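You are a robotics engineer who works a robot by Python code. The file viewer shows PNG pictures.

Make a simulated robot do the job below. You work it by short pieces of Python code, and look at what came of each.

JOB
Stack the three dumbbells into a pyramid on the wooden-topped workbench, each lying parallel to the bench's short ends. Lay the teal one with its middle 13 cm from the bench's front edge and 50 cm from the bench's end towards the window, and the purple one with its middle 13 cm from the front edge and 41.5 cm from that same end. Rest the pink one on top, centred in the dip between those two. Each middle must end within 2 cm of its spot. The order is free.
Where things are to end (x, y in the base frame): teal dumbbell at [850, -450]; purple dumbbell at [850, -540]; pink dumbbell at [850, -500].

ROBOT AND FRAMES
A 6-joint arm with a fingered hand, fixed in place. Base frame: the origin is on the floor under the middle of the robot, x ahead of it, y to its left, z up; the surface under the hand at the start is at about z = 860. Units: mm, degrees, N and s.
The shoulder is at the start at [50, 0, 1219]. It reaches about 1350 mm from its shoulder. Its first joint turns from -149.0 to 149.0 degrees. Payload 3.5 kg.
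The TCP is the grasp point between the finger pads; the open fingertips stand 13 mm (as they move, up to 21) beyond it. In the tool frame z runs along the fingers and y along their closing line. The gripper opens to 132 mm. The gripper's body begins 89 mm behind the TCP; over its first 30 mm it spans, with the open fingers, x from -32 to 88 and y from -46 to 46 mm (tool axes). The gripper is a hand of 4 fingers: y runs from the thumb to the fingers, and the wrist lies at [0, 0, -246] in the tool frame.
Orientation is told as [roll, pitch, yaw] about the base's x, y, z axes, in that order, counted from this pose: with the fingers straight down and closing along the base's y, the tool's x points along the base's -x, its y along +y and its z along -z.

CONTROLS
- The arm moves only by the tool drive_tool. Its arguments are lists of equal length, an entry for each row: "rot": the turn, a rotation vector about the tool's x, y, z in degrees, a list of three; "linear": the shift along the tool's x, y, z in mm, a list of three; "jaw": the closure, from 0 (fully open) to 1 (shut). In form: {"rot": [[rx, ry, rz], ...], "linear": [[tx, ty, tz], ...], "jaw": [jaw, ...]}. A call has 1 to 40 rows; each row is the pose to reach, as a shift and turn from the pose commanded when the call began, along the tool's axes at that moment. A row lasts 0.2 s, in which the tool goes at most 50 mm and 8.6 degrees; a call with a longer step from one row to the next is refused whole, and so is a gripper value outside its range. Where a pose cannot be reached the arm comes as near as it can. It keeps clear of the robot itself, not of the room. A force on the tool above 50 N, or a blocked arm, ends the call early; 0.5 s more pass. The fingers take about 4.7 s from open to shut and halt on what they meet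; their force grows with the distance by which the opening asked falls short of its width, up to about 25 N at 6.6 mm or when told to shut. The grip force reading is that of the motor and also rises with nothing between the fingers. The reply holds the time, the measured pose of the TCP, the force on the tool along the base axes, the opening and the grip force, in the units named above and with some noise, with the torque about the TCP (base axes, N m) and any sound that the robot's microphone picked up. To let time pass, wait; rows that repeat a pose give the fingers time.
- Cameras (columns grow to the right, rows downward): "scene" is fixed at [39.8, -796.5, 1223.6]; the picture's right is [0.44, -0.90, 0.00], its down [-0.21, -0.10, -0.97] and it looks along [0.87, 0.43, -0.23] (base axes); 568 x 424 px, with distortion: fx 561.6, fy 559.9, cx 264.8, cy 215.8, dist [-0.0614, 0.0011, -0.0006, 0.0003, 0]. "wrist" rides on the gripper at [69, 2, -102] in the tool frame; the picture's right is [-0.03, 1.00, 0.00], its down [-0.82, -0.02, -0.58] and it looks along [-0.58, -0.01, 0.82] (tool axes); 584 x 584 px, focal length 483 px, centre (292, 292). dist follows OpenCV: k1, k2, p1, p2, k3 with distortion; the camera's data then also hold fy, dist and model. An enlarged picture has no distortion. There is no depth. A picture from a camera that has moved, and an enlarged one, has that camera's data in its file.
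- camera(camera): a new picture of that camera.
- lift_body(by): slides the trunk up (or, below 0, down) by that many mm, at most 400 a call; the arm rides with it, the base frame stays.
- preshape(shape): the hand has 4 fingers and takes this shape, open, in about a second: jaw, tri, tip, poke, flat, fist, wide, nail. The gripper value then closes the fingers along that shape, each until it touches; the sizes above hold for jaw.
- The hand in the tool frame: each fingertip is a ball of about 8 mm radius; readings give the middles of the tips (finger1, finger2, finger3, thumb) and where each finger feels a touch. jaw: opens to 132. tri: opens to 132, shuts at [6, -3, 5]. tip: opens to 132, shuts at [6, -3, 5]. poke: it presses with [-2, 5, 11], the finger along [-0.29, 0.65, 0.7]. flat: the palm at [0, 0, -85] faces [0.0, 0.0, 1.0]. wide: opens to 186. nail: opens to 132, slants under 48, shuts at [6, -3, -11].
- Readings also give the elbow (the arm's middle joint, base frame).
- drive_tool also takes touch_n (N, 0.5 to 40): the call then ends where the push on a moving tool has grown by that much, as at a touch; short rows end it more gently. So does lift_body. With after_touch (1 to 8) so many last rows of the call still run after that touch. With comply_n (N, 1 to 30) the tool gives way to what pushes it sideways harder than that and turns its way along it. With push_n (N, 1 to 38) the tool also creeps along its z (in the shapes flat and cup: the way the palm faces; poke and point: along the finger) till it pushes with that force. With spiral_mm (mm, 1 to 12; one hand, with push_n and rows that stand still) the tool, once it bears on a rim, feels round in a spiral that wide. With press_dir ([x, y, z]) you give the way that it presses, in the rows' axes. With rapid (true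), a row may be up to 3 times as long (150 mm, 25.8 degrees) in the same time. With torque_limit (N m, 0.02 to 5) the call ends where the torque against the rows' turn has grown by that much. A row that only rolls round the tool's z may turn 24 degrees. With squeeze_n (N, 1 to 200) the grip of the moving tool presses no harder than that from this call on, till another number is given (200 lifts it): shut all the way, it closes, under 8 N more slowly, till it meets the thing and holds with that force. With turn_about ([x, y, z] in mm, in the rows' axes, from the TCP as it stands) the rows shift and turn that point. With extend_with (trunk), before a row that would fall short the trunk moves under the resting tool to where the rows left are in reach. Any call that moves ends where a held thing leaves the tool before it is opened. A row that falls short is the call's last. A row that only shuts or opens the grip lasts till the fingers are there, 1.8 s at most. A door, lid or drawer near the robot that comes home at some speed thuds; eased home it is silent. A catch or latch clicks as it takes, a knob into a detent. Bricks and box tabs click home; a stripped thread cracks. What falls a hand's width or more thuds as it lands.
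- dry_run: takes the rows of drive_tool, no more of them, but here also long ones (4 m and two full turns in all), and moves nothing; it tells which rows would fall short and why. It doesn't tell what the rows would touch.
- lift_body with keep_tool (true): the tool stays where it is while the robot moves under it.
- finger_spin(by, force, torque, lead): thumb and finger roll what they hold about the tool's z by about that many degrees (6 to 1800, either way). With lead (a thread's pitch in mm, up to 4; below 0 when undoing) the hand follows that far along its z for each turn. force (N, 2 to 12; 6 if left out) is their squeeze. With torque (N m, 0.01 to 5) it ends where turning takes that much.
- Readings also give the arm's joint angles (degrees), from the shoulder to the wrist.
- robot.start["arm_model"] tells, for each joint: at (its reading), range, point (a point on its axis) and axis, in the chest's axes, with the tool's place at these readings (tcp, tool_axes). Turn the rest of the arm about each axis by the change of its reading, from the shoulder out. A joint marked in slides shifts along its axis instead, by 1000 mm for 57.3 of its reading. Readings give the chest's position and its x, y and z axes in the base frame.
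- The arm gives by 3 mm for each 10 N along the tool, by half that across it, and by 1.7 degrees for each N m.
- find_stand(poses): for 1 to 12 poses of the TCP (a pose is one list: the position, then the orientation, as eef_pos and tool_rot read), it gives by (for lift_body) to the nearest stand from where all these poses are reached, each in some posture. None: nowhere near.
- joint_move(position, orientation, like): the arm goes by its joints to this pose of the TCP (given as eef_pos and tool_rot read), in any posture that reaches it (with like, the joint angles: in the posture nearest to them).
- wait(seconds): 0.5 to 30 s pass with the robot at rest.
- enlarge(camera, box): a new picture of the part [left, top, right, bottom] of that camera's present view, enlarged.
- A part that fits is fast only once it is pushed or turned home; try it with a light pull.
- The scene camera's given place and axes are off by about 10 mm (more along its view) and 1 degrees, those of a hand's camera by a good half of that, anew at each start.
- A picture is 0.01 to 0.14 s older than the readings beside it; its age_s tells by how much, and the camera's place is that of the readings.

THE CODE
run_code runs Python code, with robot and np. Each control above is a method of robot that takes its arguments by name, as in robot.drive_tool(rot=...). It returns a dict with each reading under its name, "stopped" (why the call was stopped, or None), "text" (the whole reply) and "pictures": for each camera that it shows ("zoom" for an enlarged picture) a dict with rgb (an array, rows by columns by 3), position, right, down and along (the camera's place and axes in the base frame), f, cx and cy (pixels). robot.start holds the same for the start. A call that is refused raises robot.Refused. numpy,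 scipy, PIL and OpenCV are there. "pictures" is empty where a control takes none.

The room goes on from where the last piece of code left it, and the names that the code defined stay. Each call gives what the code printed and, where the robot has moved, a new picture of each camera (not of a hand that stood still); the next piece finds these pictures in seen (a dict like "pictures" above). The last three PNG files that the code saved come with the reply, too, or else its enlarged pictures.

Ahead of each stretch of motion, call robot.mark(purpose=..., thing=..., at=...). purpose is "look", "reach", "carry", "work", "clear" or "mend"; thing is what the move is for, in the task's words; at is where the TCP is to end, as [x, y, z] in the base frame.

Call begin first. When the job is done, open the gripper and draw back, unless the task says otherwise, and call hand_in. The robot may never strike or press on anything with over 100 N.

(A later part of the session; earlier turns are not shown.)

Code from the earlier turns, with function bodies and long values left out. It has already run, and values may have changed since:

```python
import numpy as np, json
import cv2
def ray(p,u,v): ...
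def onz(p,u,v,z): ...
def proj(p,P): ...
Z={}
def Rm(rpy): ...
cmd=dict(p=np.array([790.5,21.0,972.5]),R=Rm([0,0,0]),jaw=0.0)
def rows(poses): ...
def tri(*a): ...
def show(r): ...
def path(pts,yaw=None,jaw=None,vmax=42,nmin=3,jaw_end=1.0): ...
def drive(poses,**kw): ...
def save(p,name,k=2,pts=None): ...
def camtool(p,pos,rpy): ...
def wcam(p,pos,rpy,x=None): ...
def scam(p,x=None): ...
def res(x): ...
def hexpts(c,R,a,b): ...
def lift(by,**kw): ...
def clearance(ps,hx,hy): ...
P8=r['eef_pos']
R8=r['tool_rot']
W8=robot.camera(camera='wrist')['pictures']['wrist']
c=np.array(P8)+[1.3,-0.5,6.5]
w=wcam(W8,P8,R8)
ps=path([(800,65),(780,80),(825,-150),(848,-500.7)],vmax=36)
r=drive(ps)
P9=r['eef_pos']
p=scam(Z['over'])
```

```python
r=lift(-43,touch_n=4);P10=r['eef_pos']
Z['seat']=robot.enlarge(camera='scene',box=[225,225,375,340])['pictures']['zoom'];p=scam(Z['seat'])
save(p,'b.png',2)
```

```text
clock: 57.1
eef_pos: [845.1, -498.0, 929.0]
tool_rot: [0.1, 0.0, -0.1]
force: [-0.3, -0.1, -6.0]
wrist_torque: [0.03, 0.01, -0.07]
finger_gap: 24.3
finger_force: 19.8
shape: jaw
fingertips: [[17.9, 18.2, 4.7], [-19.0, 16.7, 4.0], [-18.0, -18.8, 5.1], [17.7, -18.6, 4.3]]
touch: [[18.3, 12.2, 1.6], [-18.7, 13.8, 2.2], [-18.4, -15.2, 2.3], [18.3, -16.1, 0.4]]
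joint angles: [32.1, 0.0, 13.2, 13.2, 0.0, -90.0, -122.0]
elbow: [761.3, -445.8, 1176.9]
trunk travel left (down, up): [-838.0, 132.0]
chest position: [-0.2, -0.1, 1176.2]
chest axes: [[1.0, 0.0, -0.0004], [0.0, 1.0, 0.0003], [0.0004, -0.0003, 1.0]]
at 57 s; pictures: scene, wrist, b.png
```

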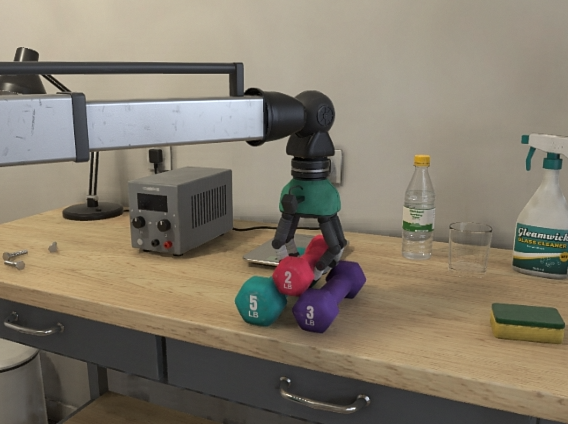

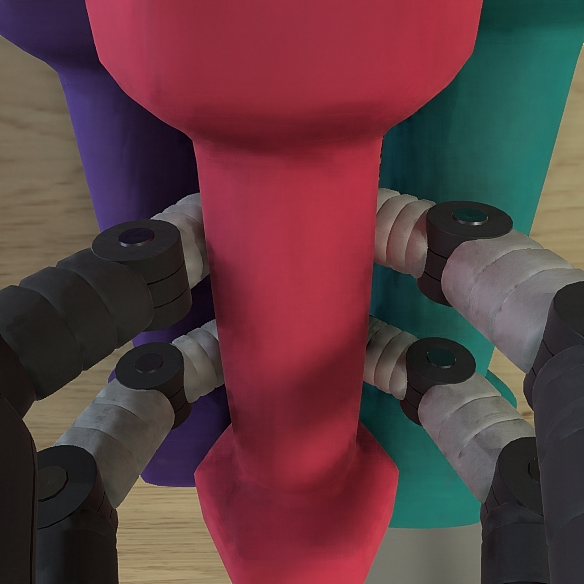

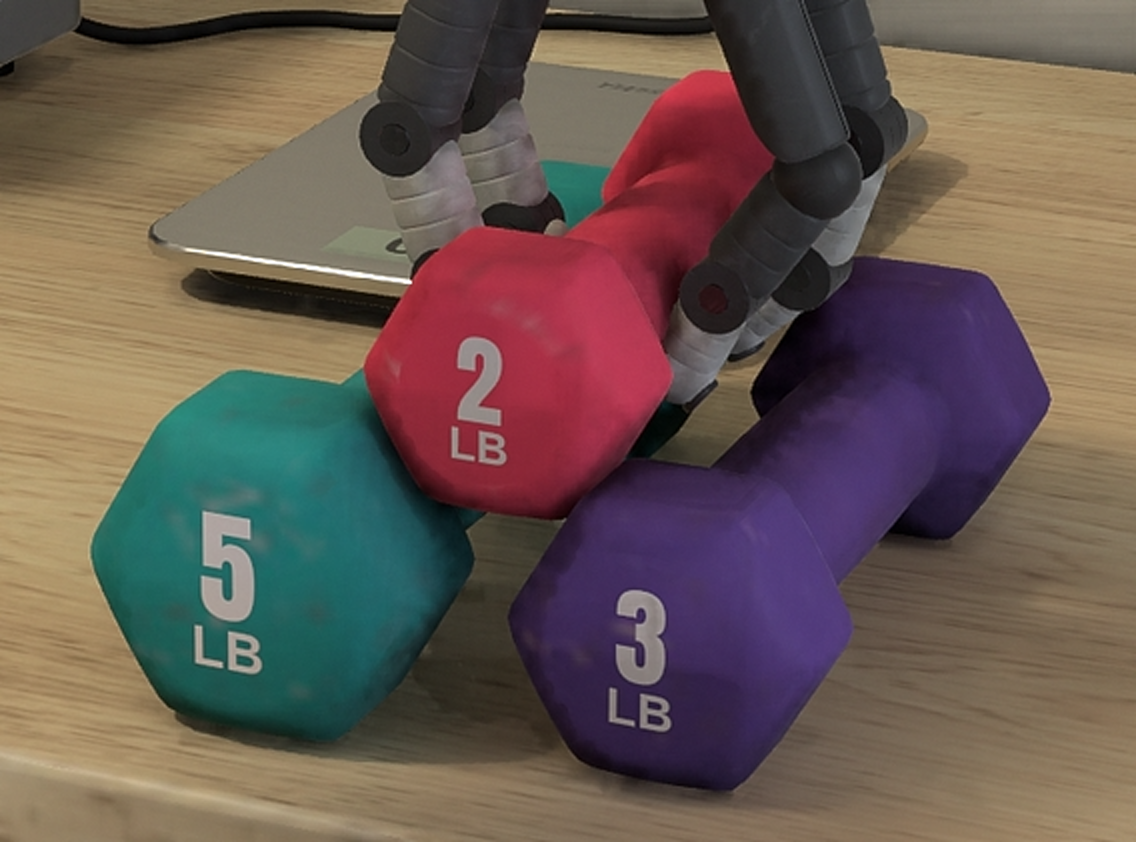

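```python
robot.mark(purpose='clear',thing='pink dumbbell',at=[846,-499,1045])
r=drive([(cmd['p'],[0,0,0],0.655)])
t=r.get('touch');print(t)
if r['stopped'] is None and r['finger_gap']>42 and np.linalg.norm(r['force'])<3 and not t:
    r=lift(118);P11=r['eef_pos'];R11=r['tool_rot']
Z['done']=robot.enlarge(camera='scene',box=[225,225,375,340])['pictures']['zoom'];p=scam(Z['done'])
save(p,'b.png',2,proj(p,np.r_[hexpts([847.5,-538.6,890.5],33.5,62,87),hexpts([848,-453.7,895.5],39,72.5,100.5),hexpts([848,-500.3,937],30.7,57.5,80)]))
```

```text
clock: 59.2
eef_pos: [846.2, -499.6, 927.0]
tool_rot: [0.0, 0.0, 0.0]
force: [-0.7, 0.3, -0.5]
mean force: [0.19, -0.24, -0.9]
wrist_torque: [-0.02, -0.01, 0.01]
finger_gap: 45.2
finger_force: 0.0
shape: jaw
fingertips: [[19.0, 30.2, 5.6], [-17.7, 29.7, 4.8], [-18.3, -30.5, 4.8], [18.0, -31.2, 4.4]]
joint angles: [32.1, 0.0, 13.2, 13.2, 0.0, -90.0, -122.1]
elbow: [761.0, -447.6, 1172.6]
joints allow a turn about the tool's z of: [290.0, -50.0]
trunk travel left (down, up): [-838.0, 132.0]
chest position: [0.4, 0.0, 1174.0]
chest axes: [[1.0, 0.0, 0.0], [0.0, 1.0, 0.0], [0.0, 0.0, 1.0]]
None
clock: 60.9
eef_pos: [845.8, -499.4, 1045.3]
tool_rot: [0.0, 0.0, 0.0]
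force: [0.5, 0.7, -0.5]
wrist_torque: [-0.01, -0.01, 0.02]
finger_gap: 45.2
finger_force: 0.0
shape: jaw
fingertips: [[19.0, 30.2, 5.6], [-17.7, 29.7, 4.8], [-18.3, -30.5, 4.8], [18.0, -31.2, 4.4]]
joint angles: [32.1, 0.0, 13.2, 13.2, 0.0, -90.0, -122.1]
elbow: [761.1, -447.4, 1292.1]
trunk travel left (down, up): [-956.0, 14.0]
chest position: [-0.8, -0.2, 1293.1]
chest axes: [[1.0, 0.0, 0.0002], [0.0, 1.0, -0.0001], [-0.0002, 0.0001, 1.0]]
at 61 s; pictures: scene, wrist, b.png
```

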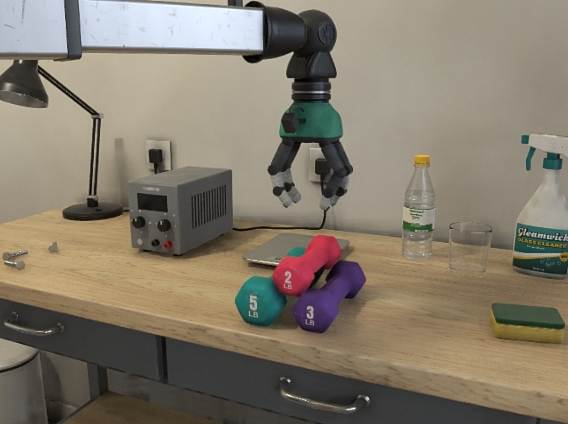

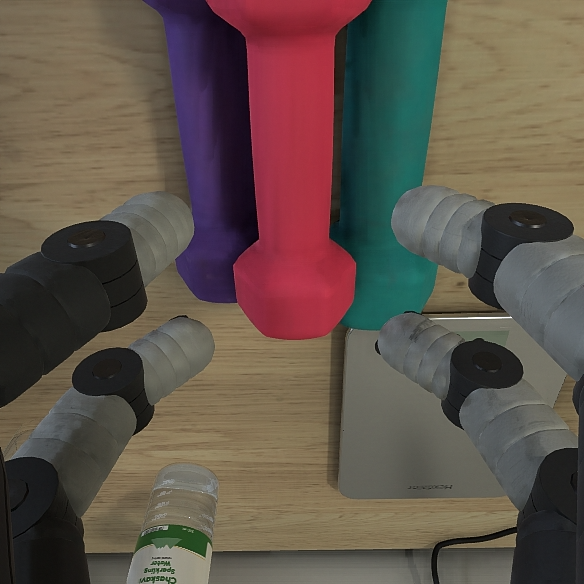

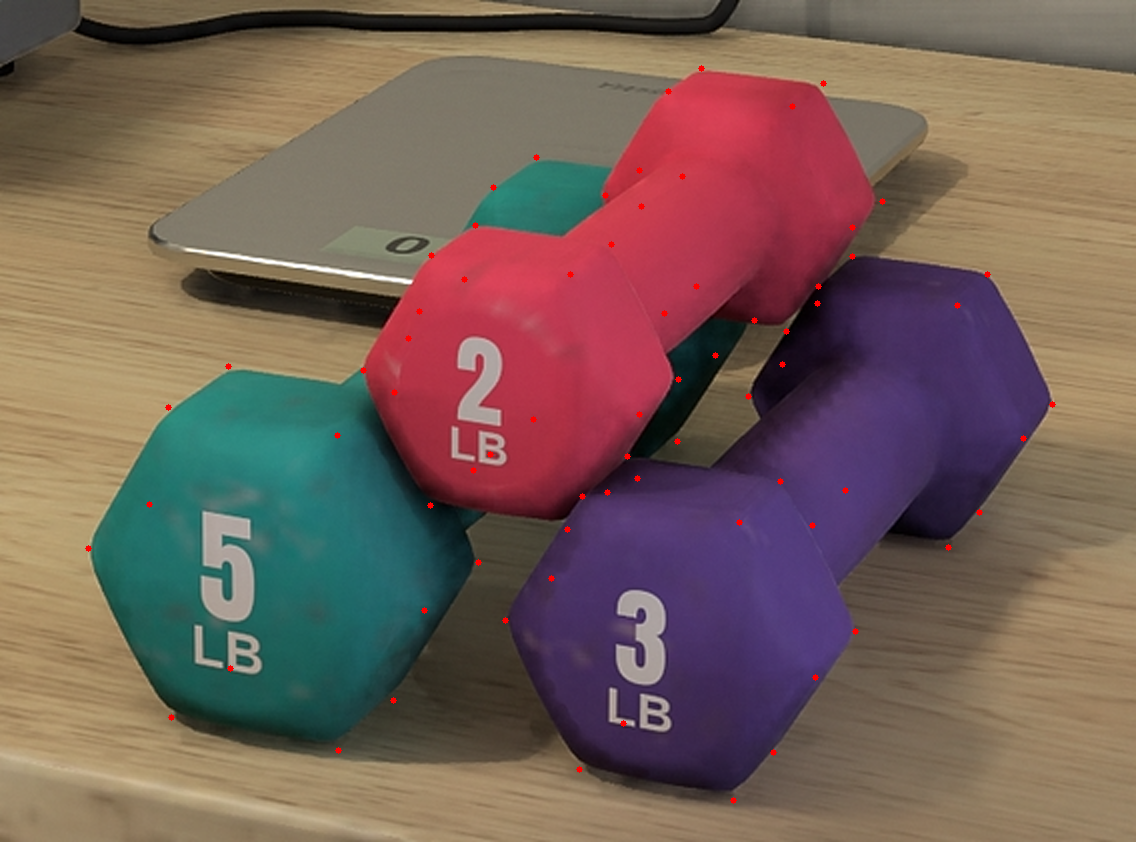

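```python
robot.mark(purpose='clear',thing='dumbbell pyramid',at=[730,-499,1045])
r=drive(path([(730,-500)],jaw=0.0,nmin=12),squeeze_n=200);P12=r['eef_pos'];R12=r['tool_rot']
W12=robot.camera(camera='wrist')['pictures']['wrist'];w=wcam(W12,P12,R12)
M=np.r_[hexpts([847.5,-538.6,890.5],33.5,62,87),hexpts([848,-453.7,895.5],39,72.5,100.5),hexpts([848,-500.3,937],30.7,57.5,80)]
save(w,'a.png',2,proj(w,np.r_[M,[[718,y,860] for y in range(-600,-390,25)]]))
Z['done2']=robot.enlarge(camera='scene',box=[225,225,375,340])['pictures']['zoom']
save(Z['done2'],'b.png',2)
for n,(x0,y0,x1,y1) in dict(pink=(215,160,270,240),teal=(85,245,145,345),purple=(295,285,350,375)).items():
    a,b=[cv2.cvtColor(Z[k]['rgb'][y0:y1,x0:x1],cv2.COLOR_RGB2GRAY).astype(np.float32) for k in('done','done2')]
    ca,cb=[np.array(np.nonzero(g>(g.max()+np.median(g))/2)).mean(1) for g in(a,b)]
    print(n,'label shift px',cb-ca)
```

```text
clock: 63.7
eef_pos: [729.0, -498.5, 1045.1]
tool_rot: [0.0, 0.0, 0.0]
force: [0.0, -0.1, 0.8]
wrist_torque: [0.03, 0.0, -0.01]
finger_gap: 130.6
finger_force: 0.0
shape: jaw
fingertips: [[18.0, 74.3, 5.3], [-18.1, 74.2, 5.3], [-18.1, -74.4, 5.5], [18.6, -74.4, 5.0]]
joint angles: [36.3, 0.0, 10.4, 10.4, 0.0, -90.0, -126.3]
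elbow: [647.0, -441.3, 1290.5]
joints allow a turn about the tool's z of: [290.0, -40.0]
trunk travel left (down, up): [-956.0, 14.0]
chest position: [0.7, 1.5, 1290.5]
chest axes: [[1.0, 0.0, 0.0], [0.0, 1.0, 0.0], [0.0, 0.0, 1.0]]
pink label shift px [0.08 0.05]
teal label shift px [-0.01  0.03]
purple label shift px [-0.06 -0.01]
at 64 s; pictures: scene, wrist, a.png, b.png
```

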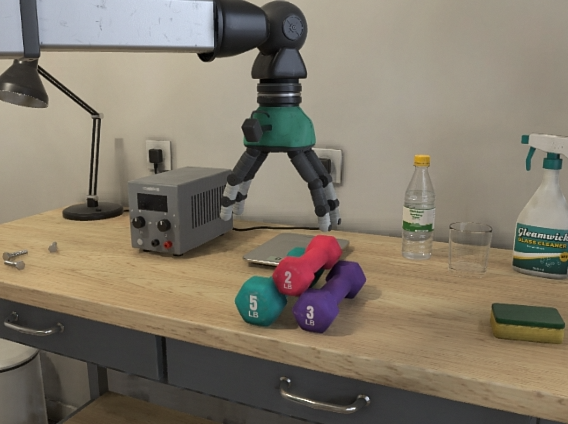

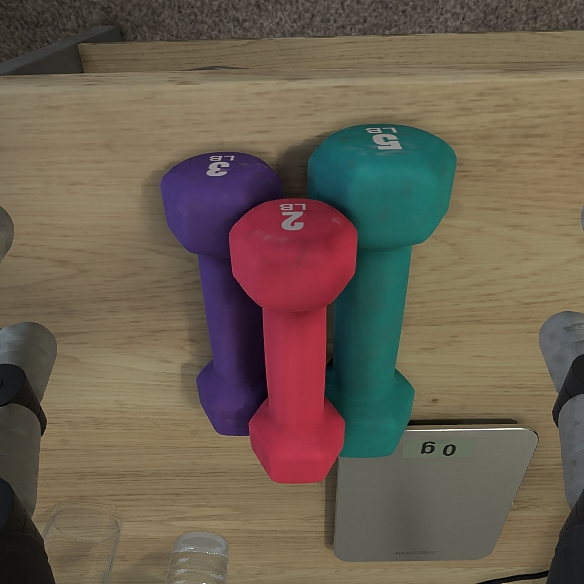

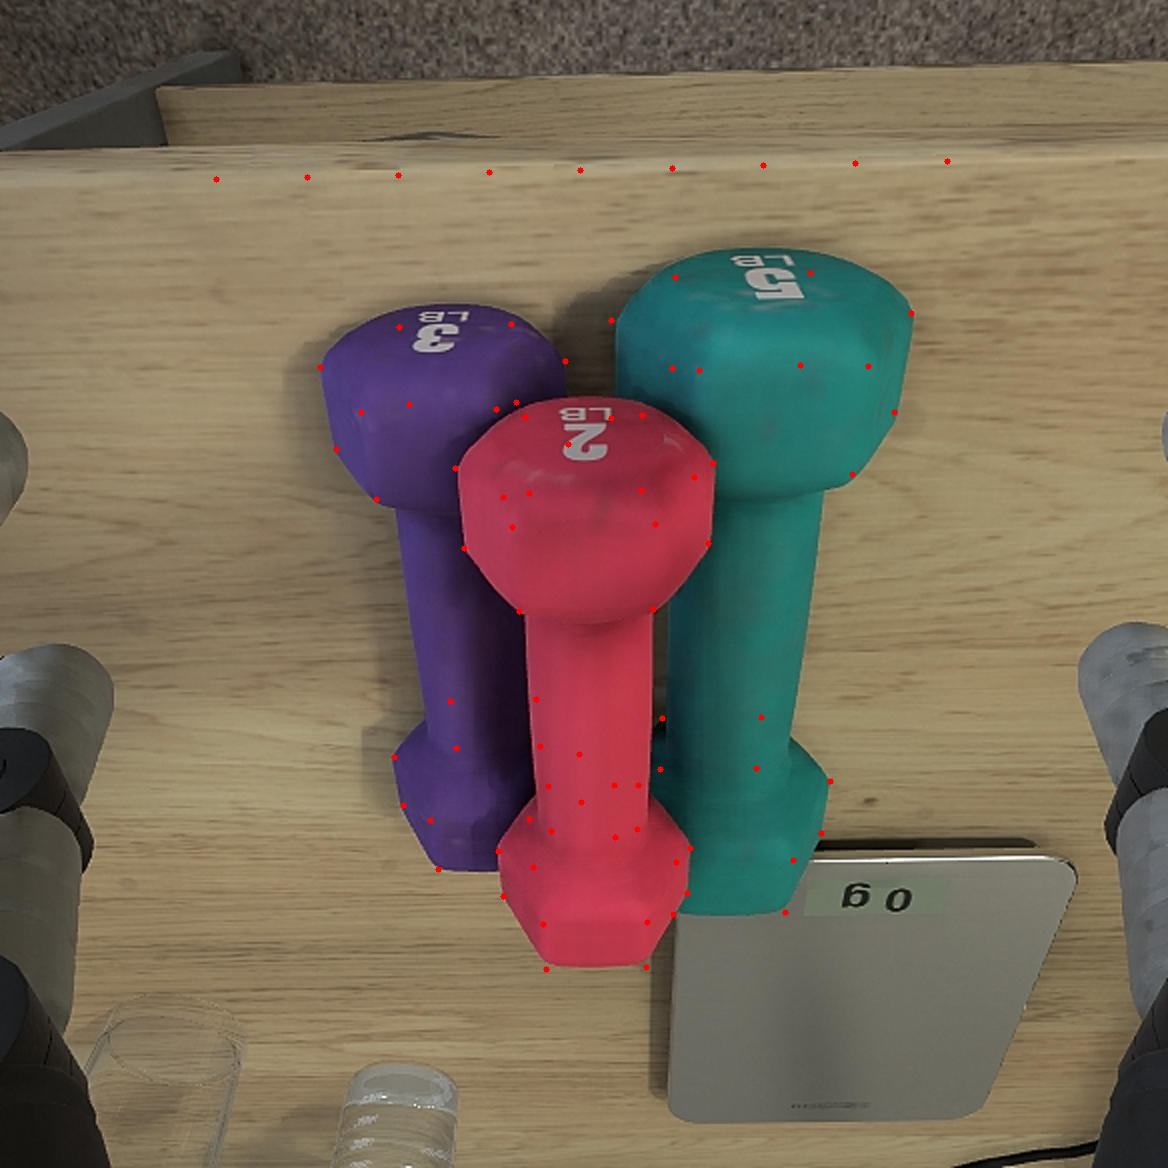

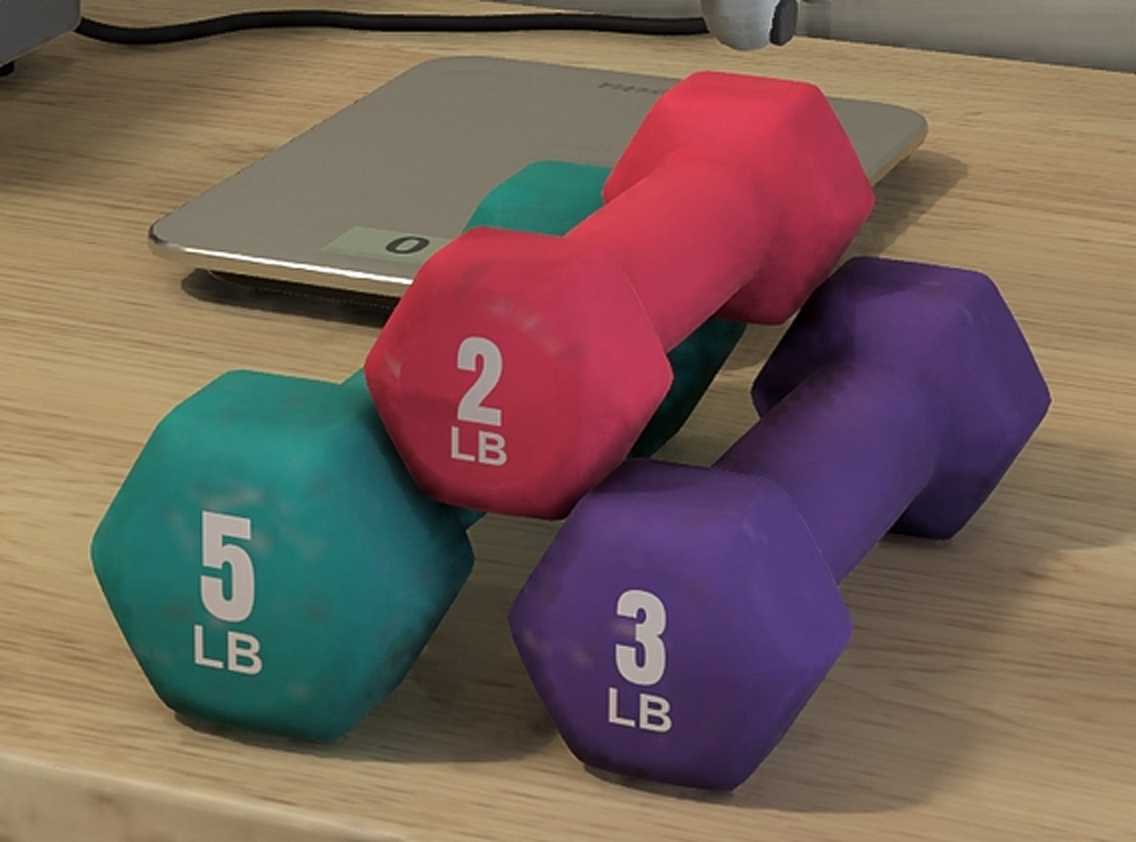

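Request:
hand_in()

```text
Handed in.
```

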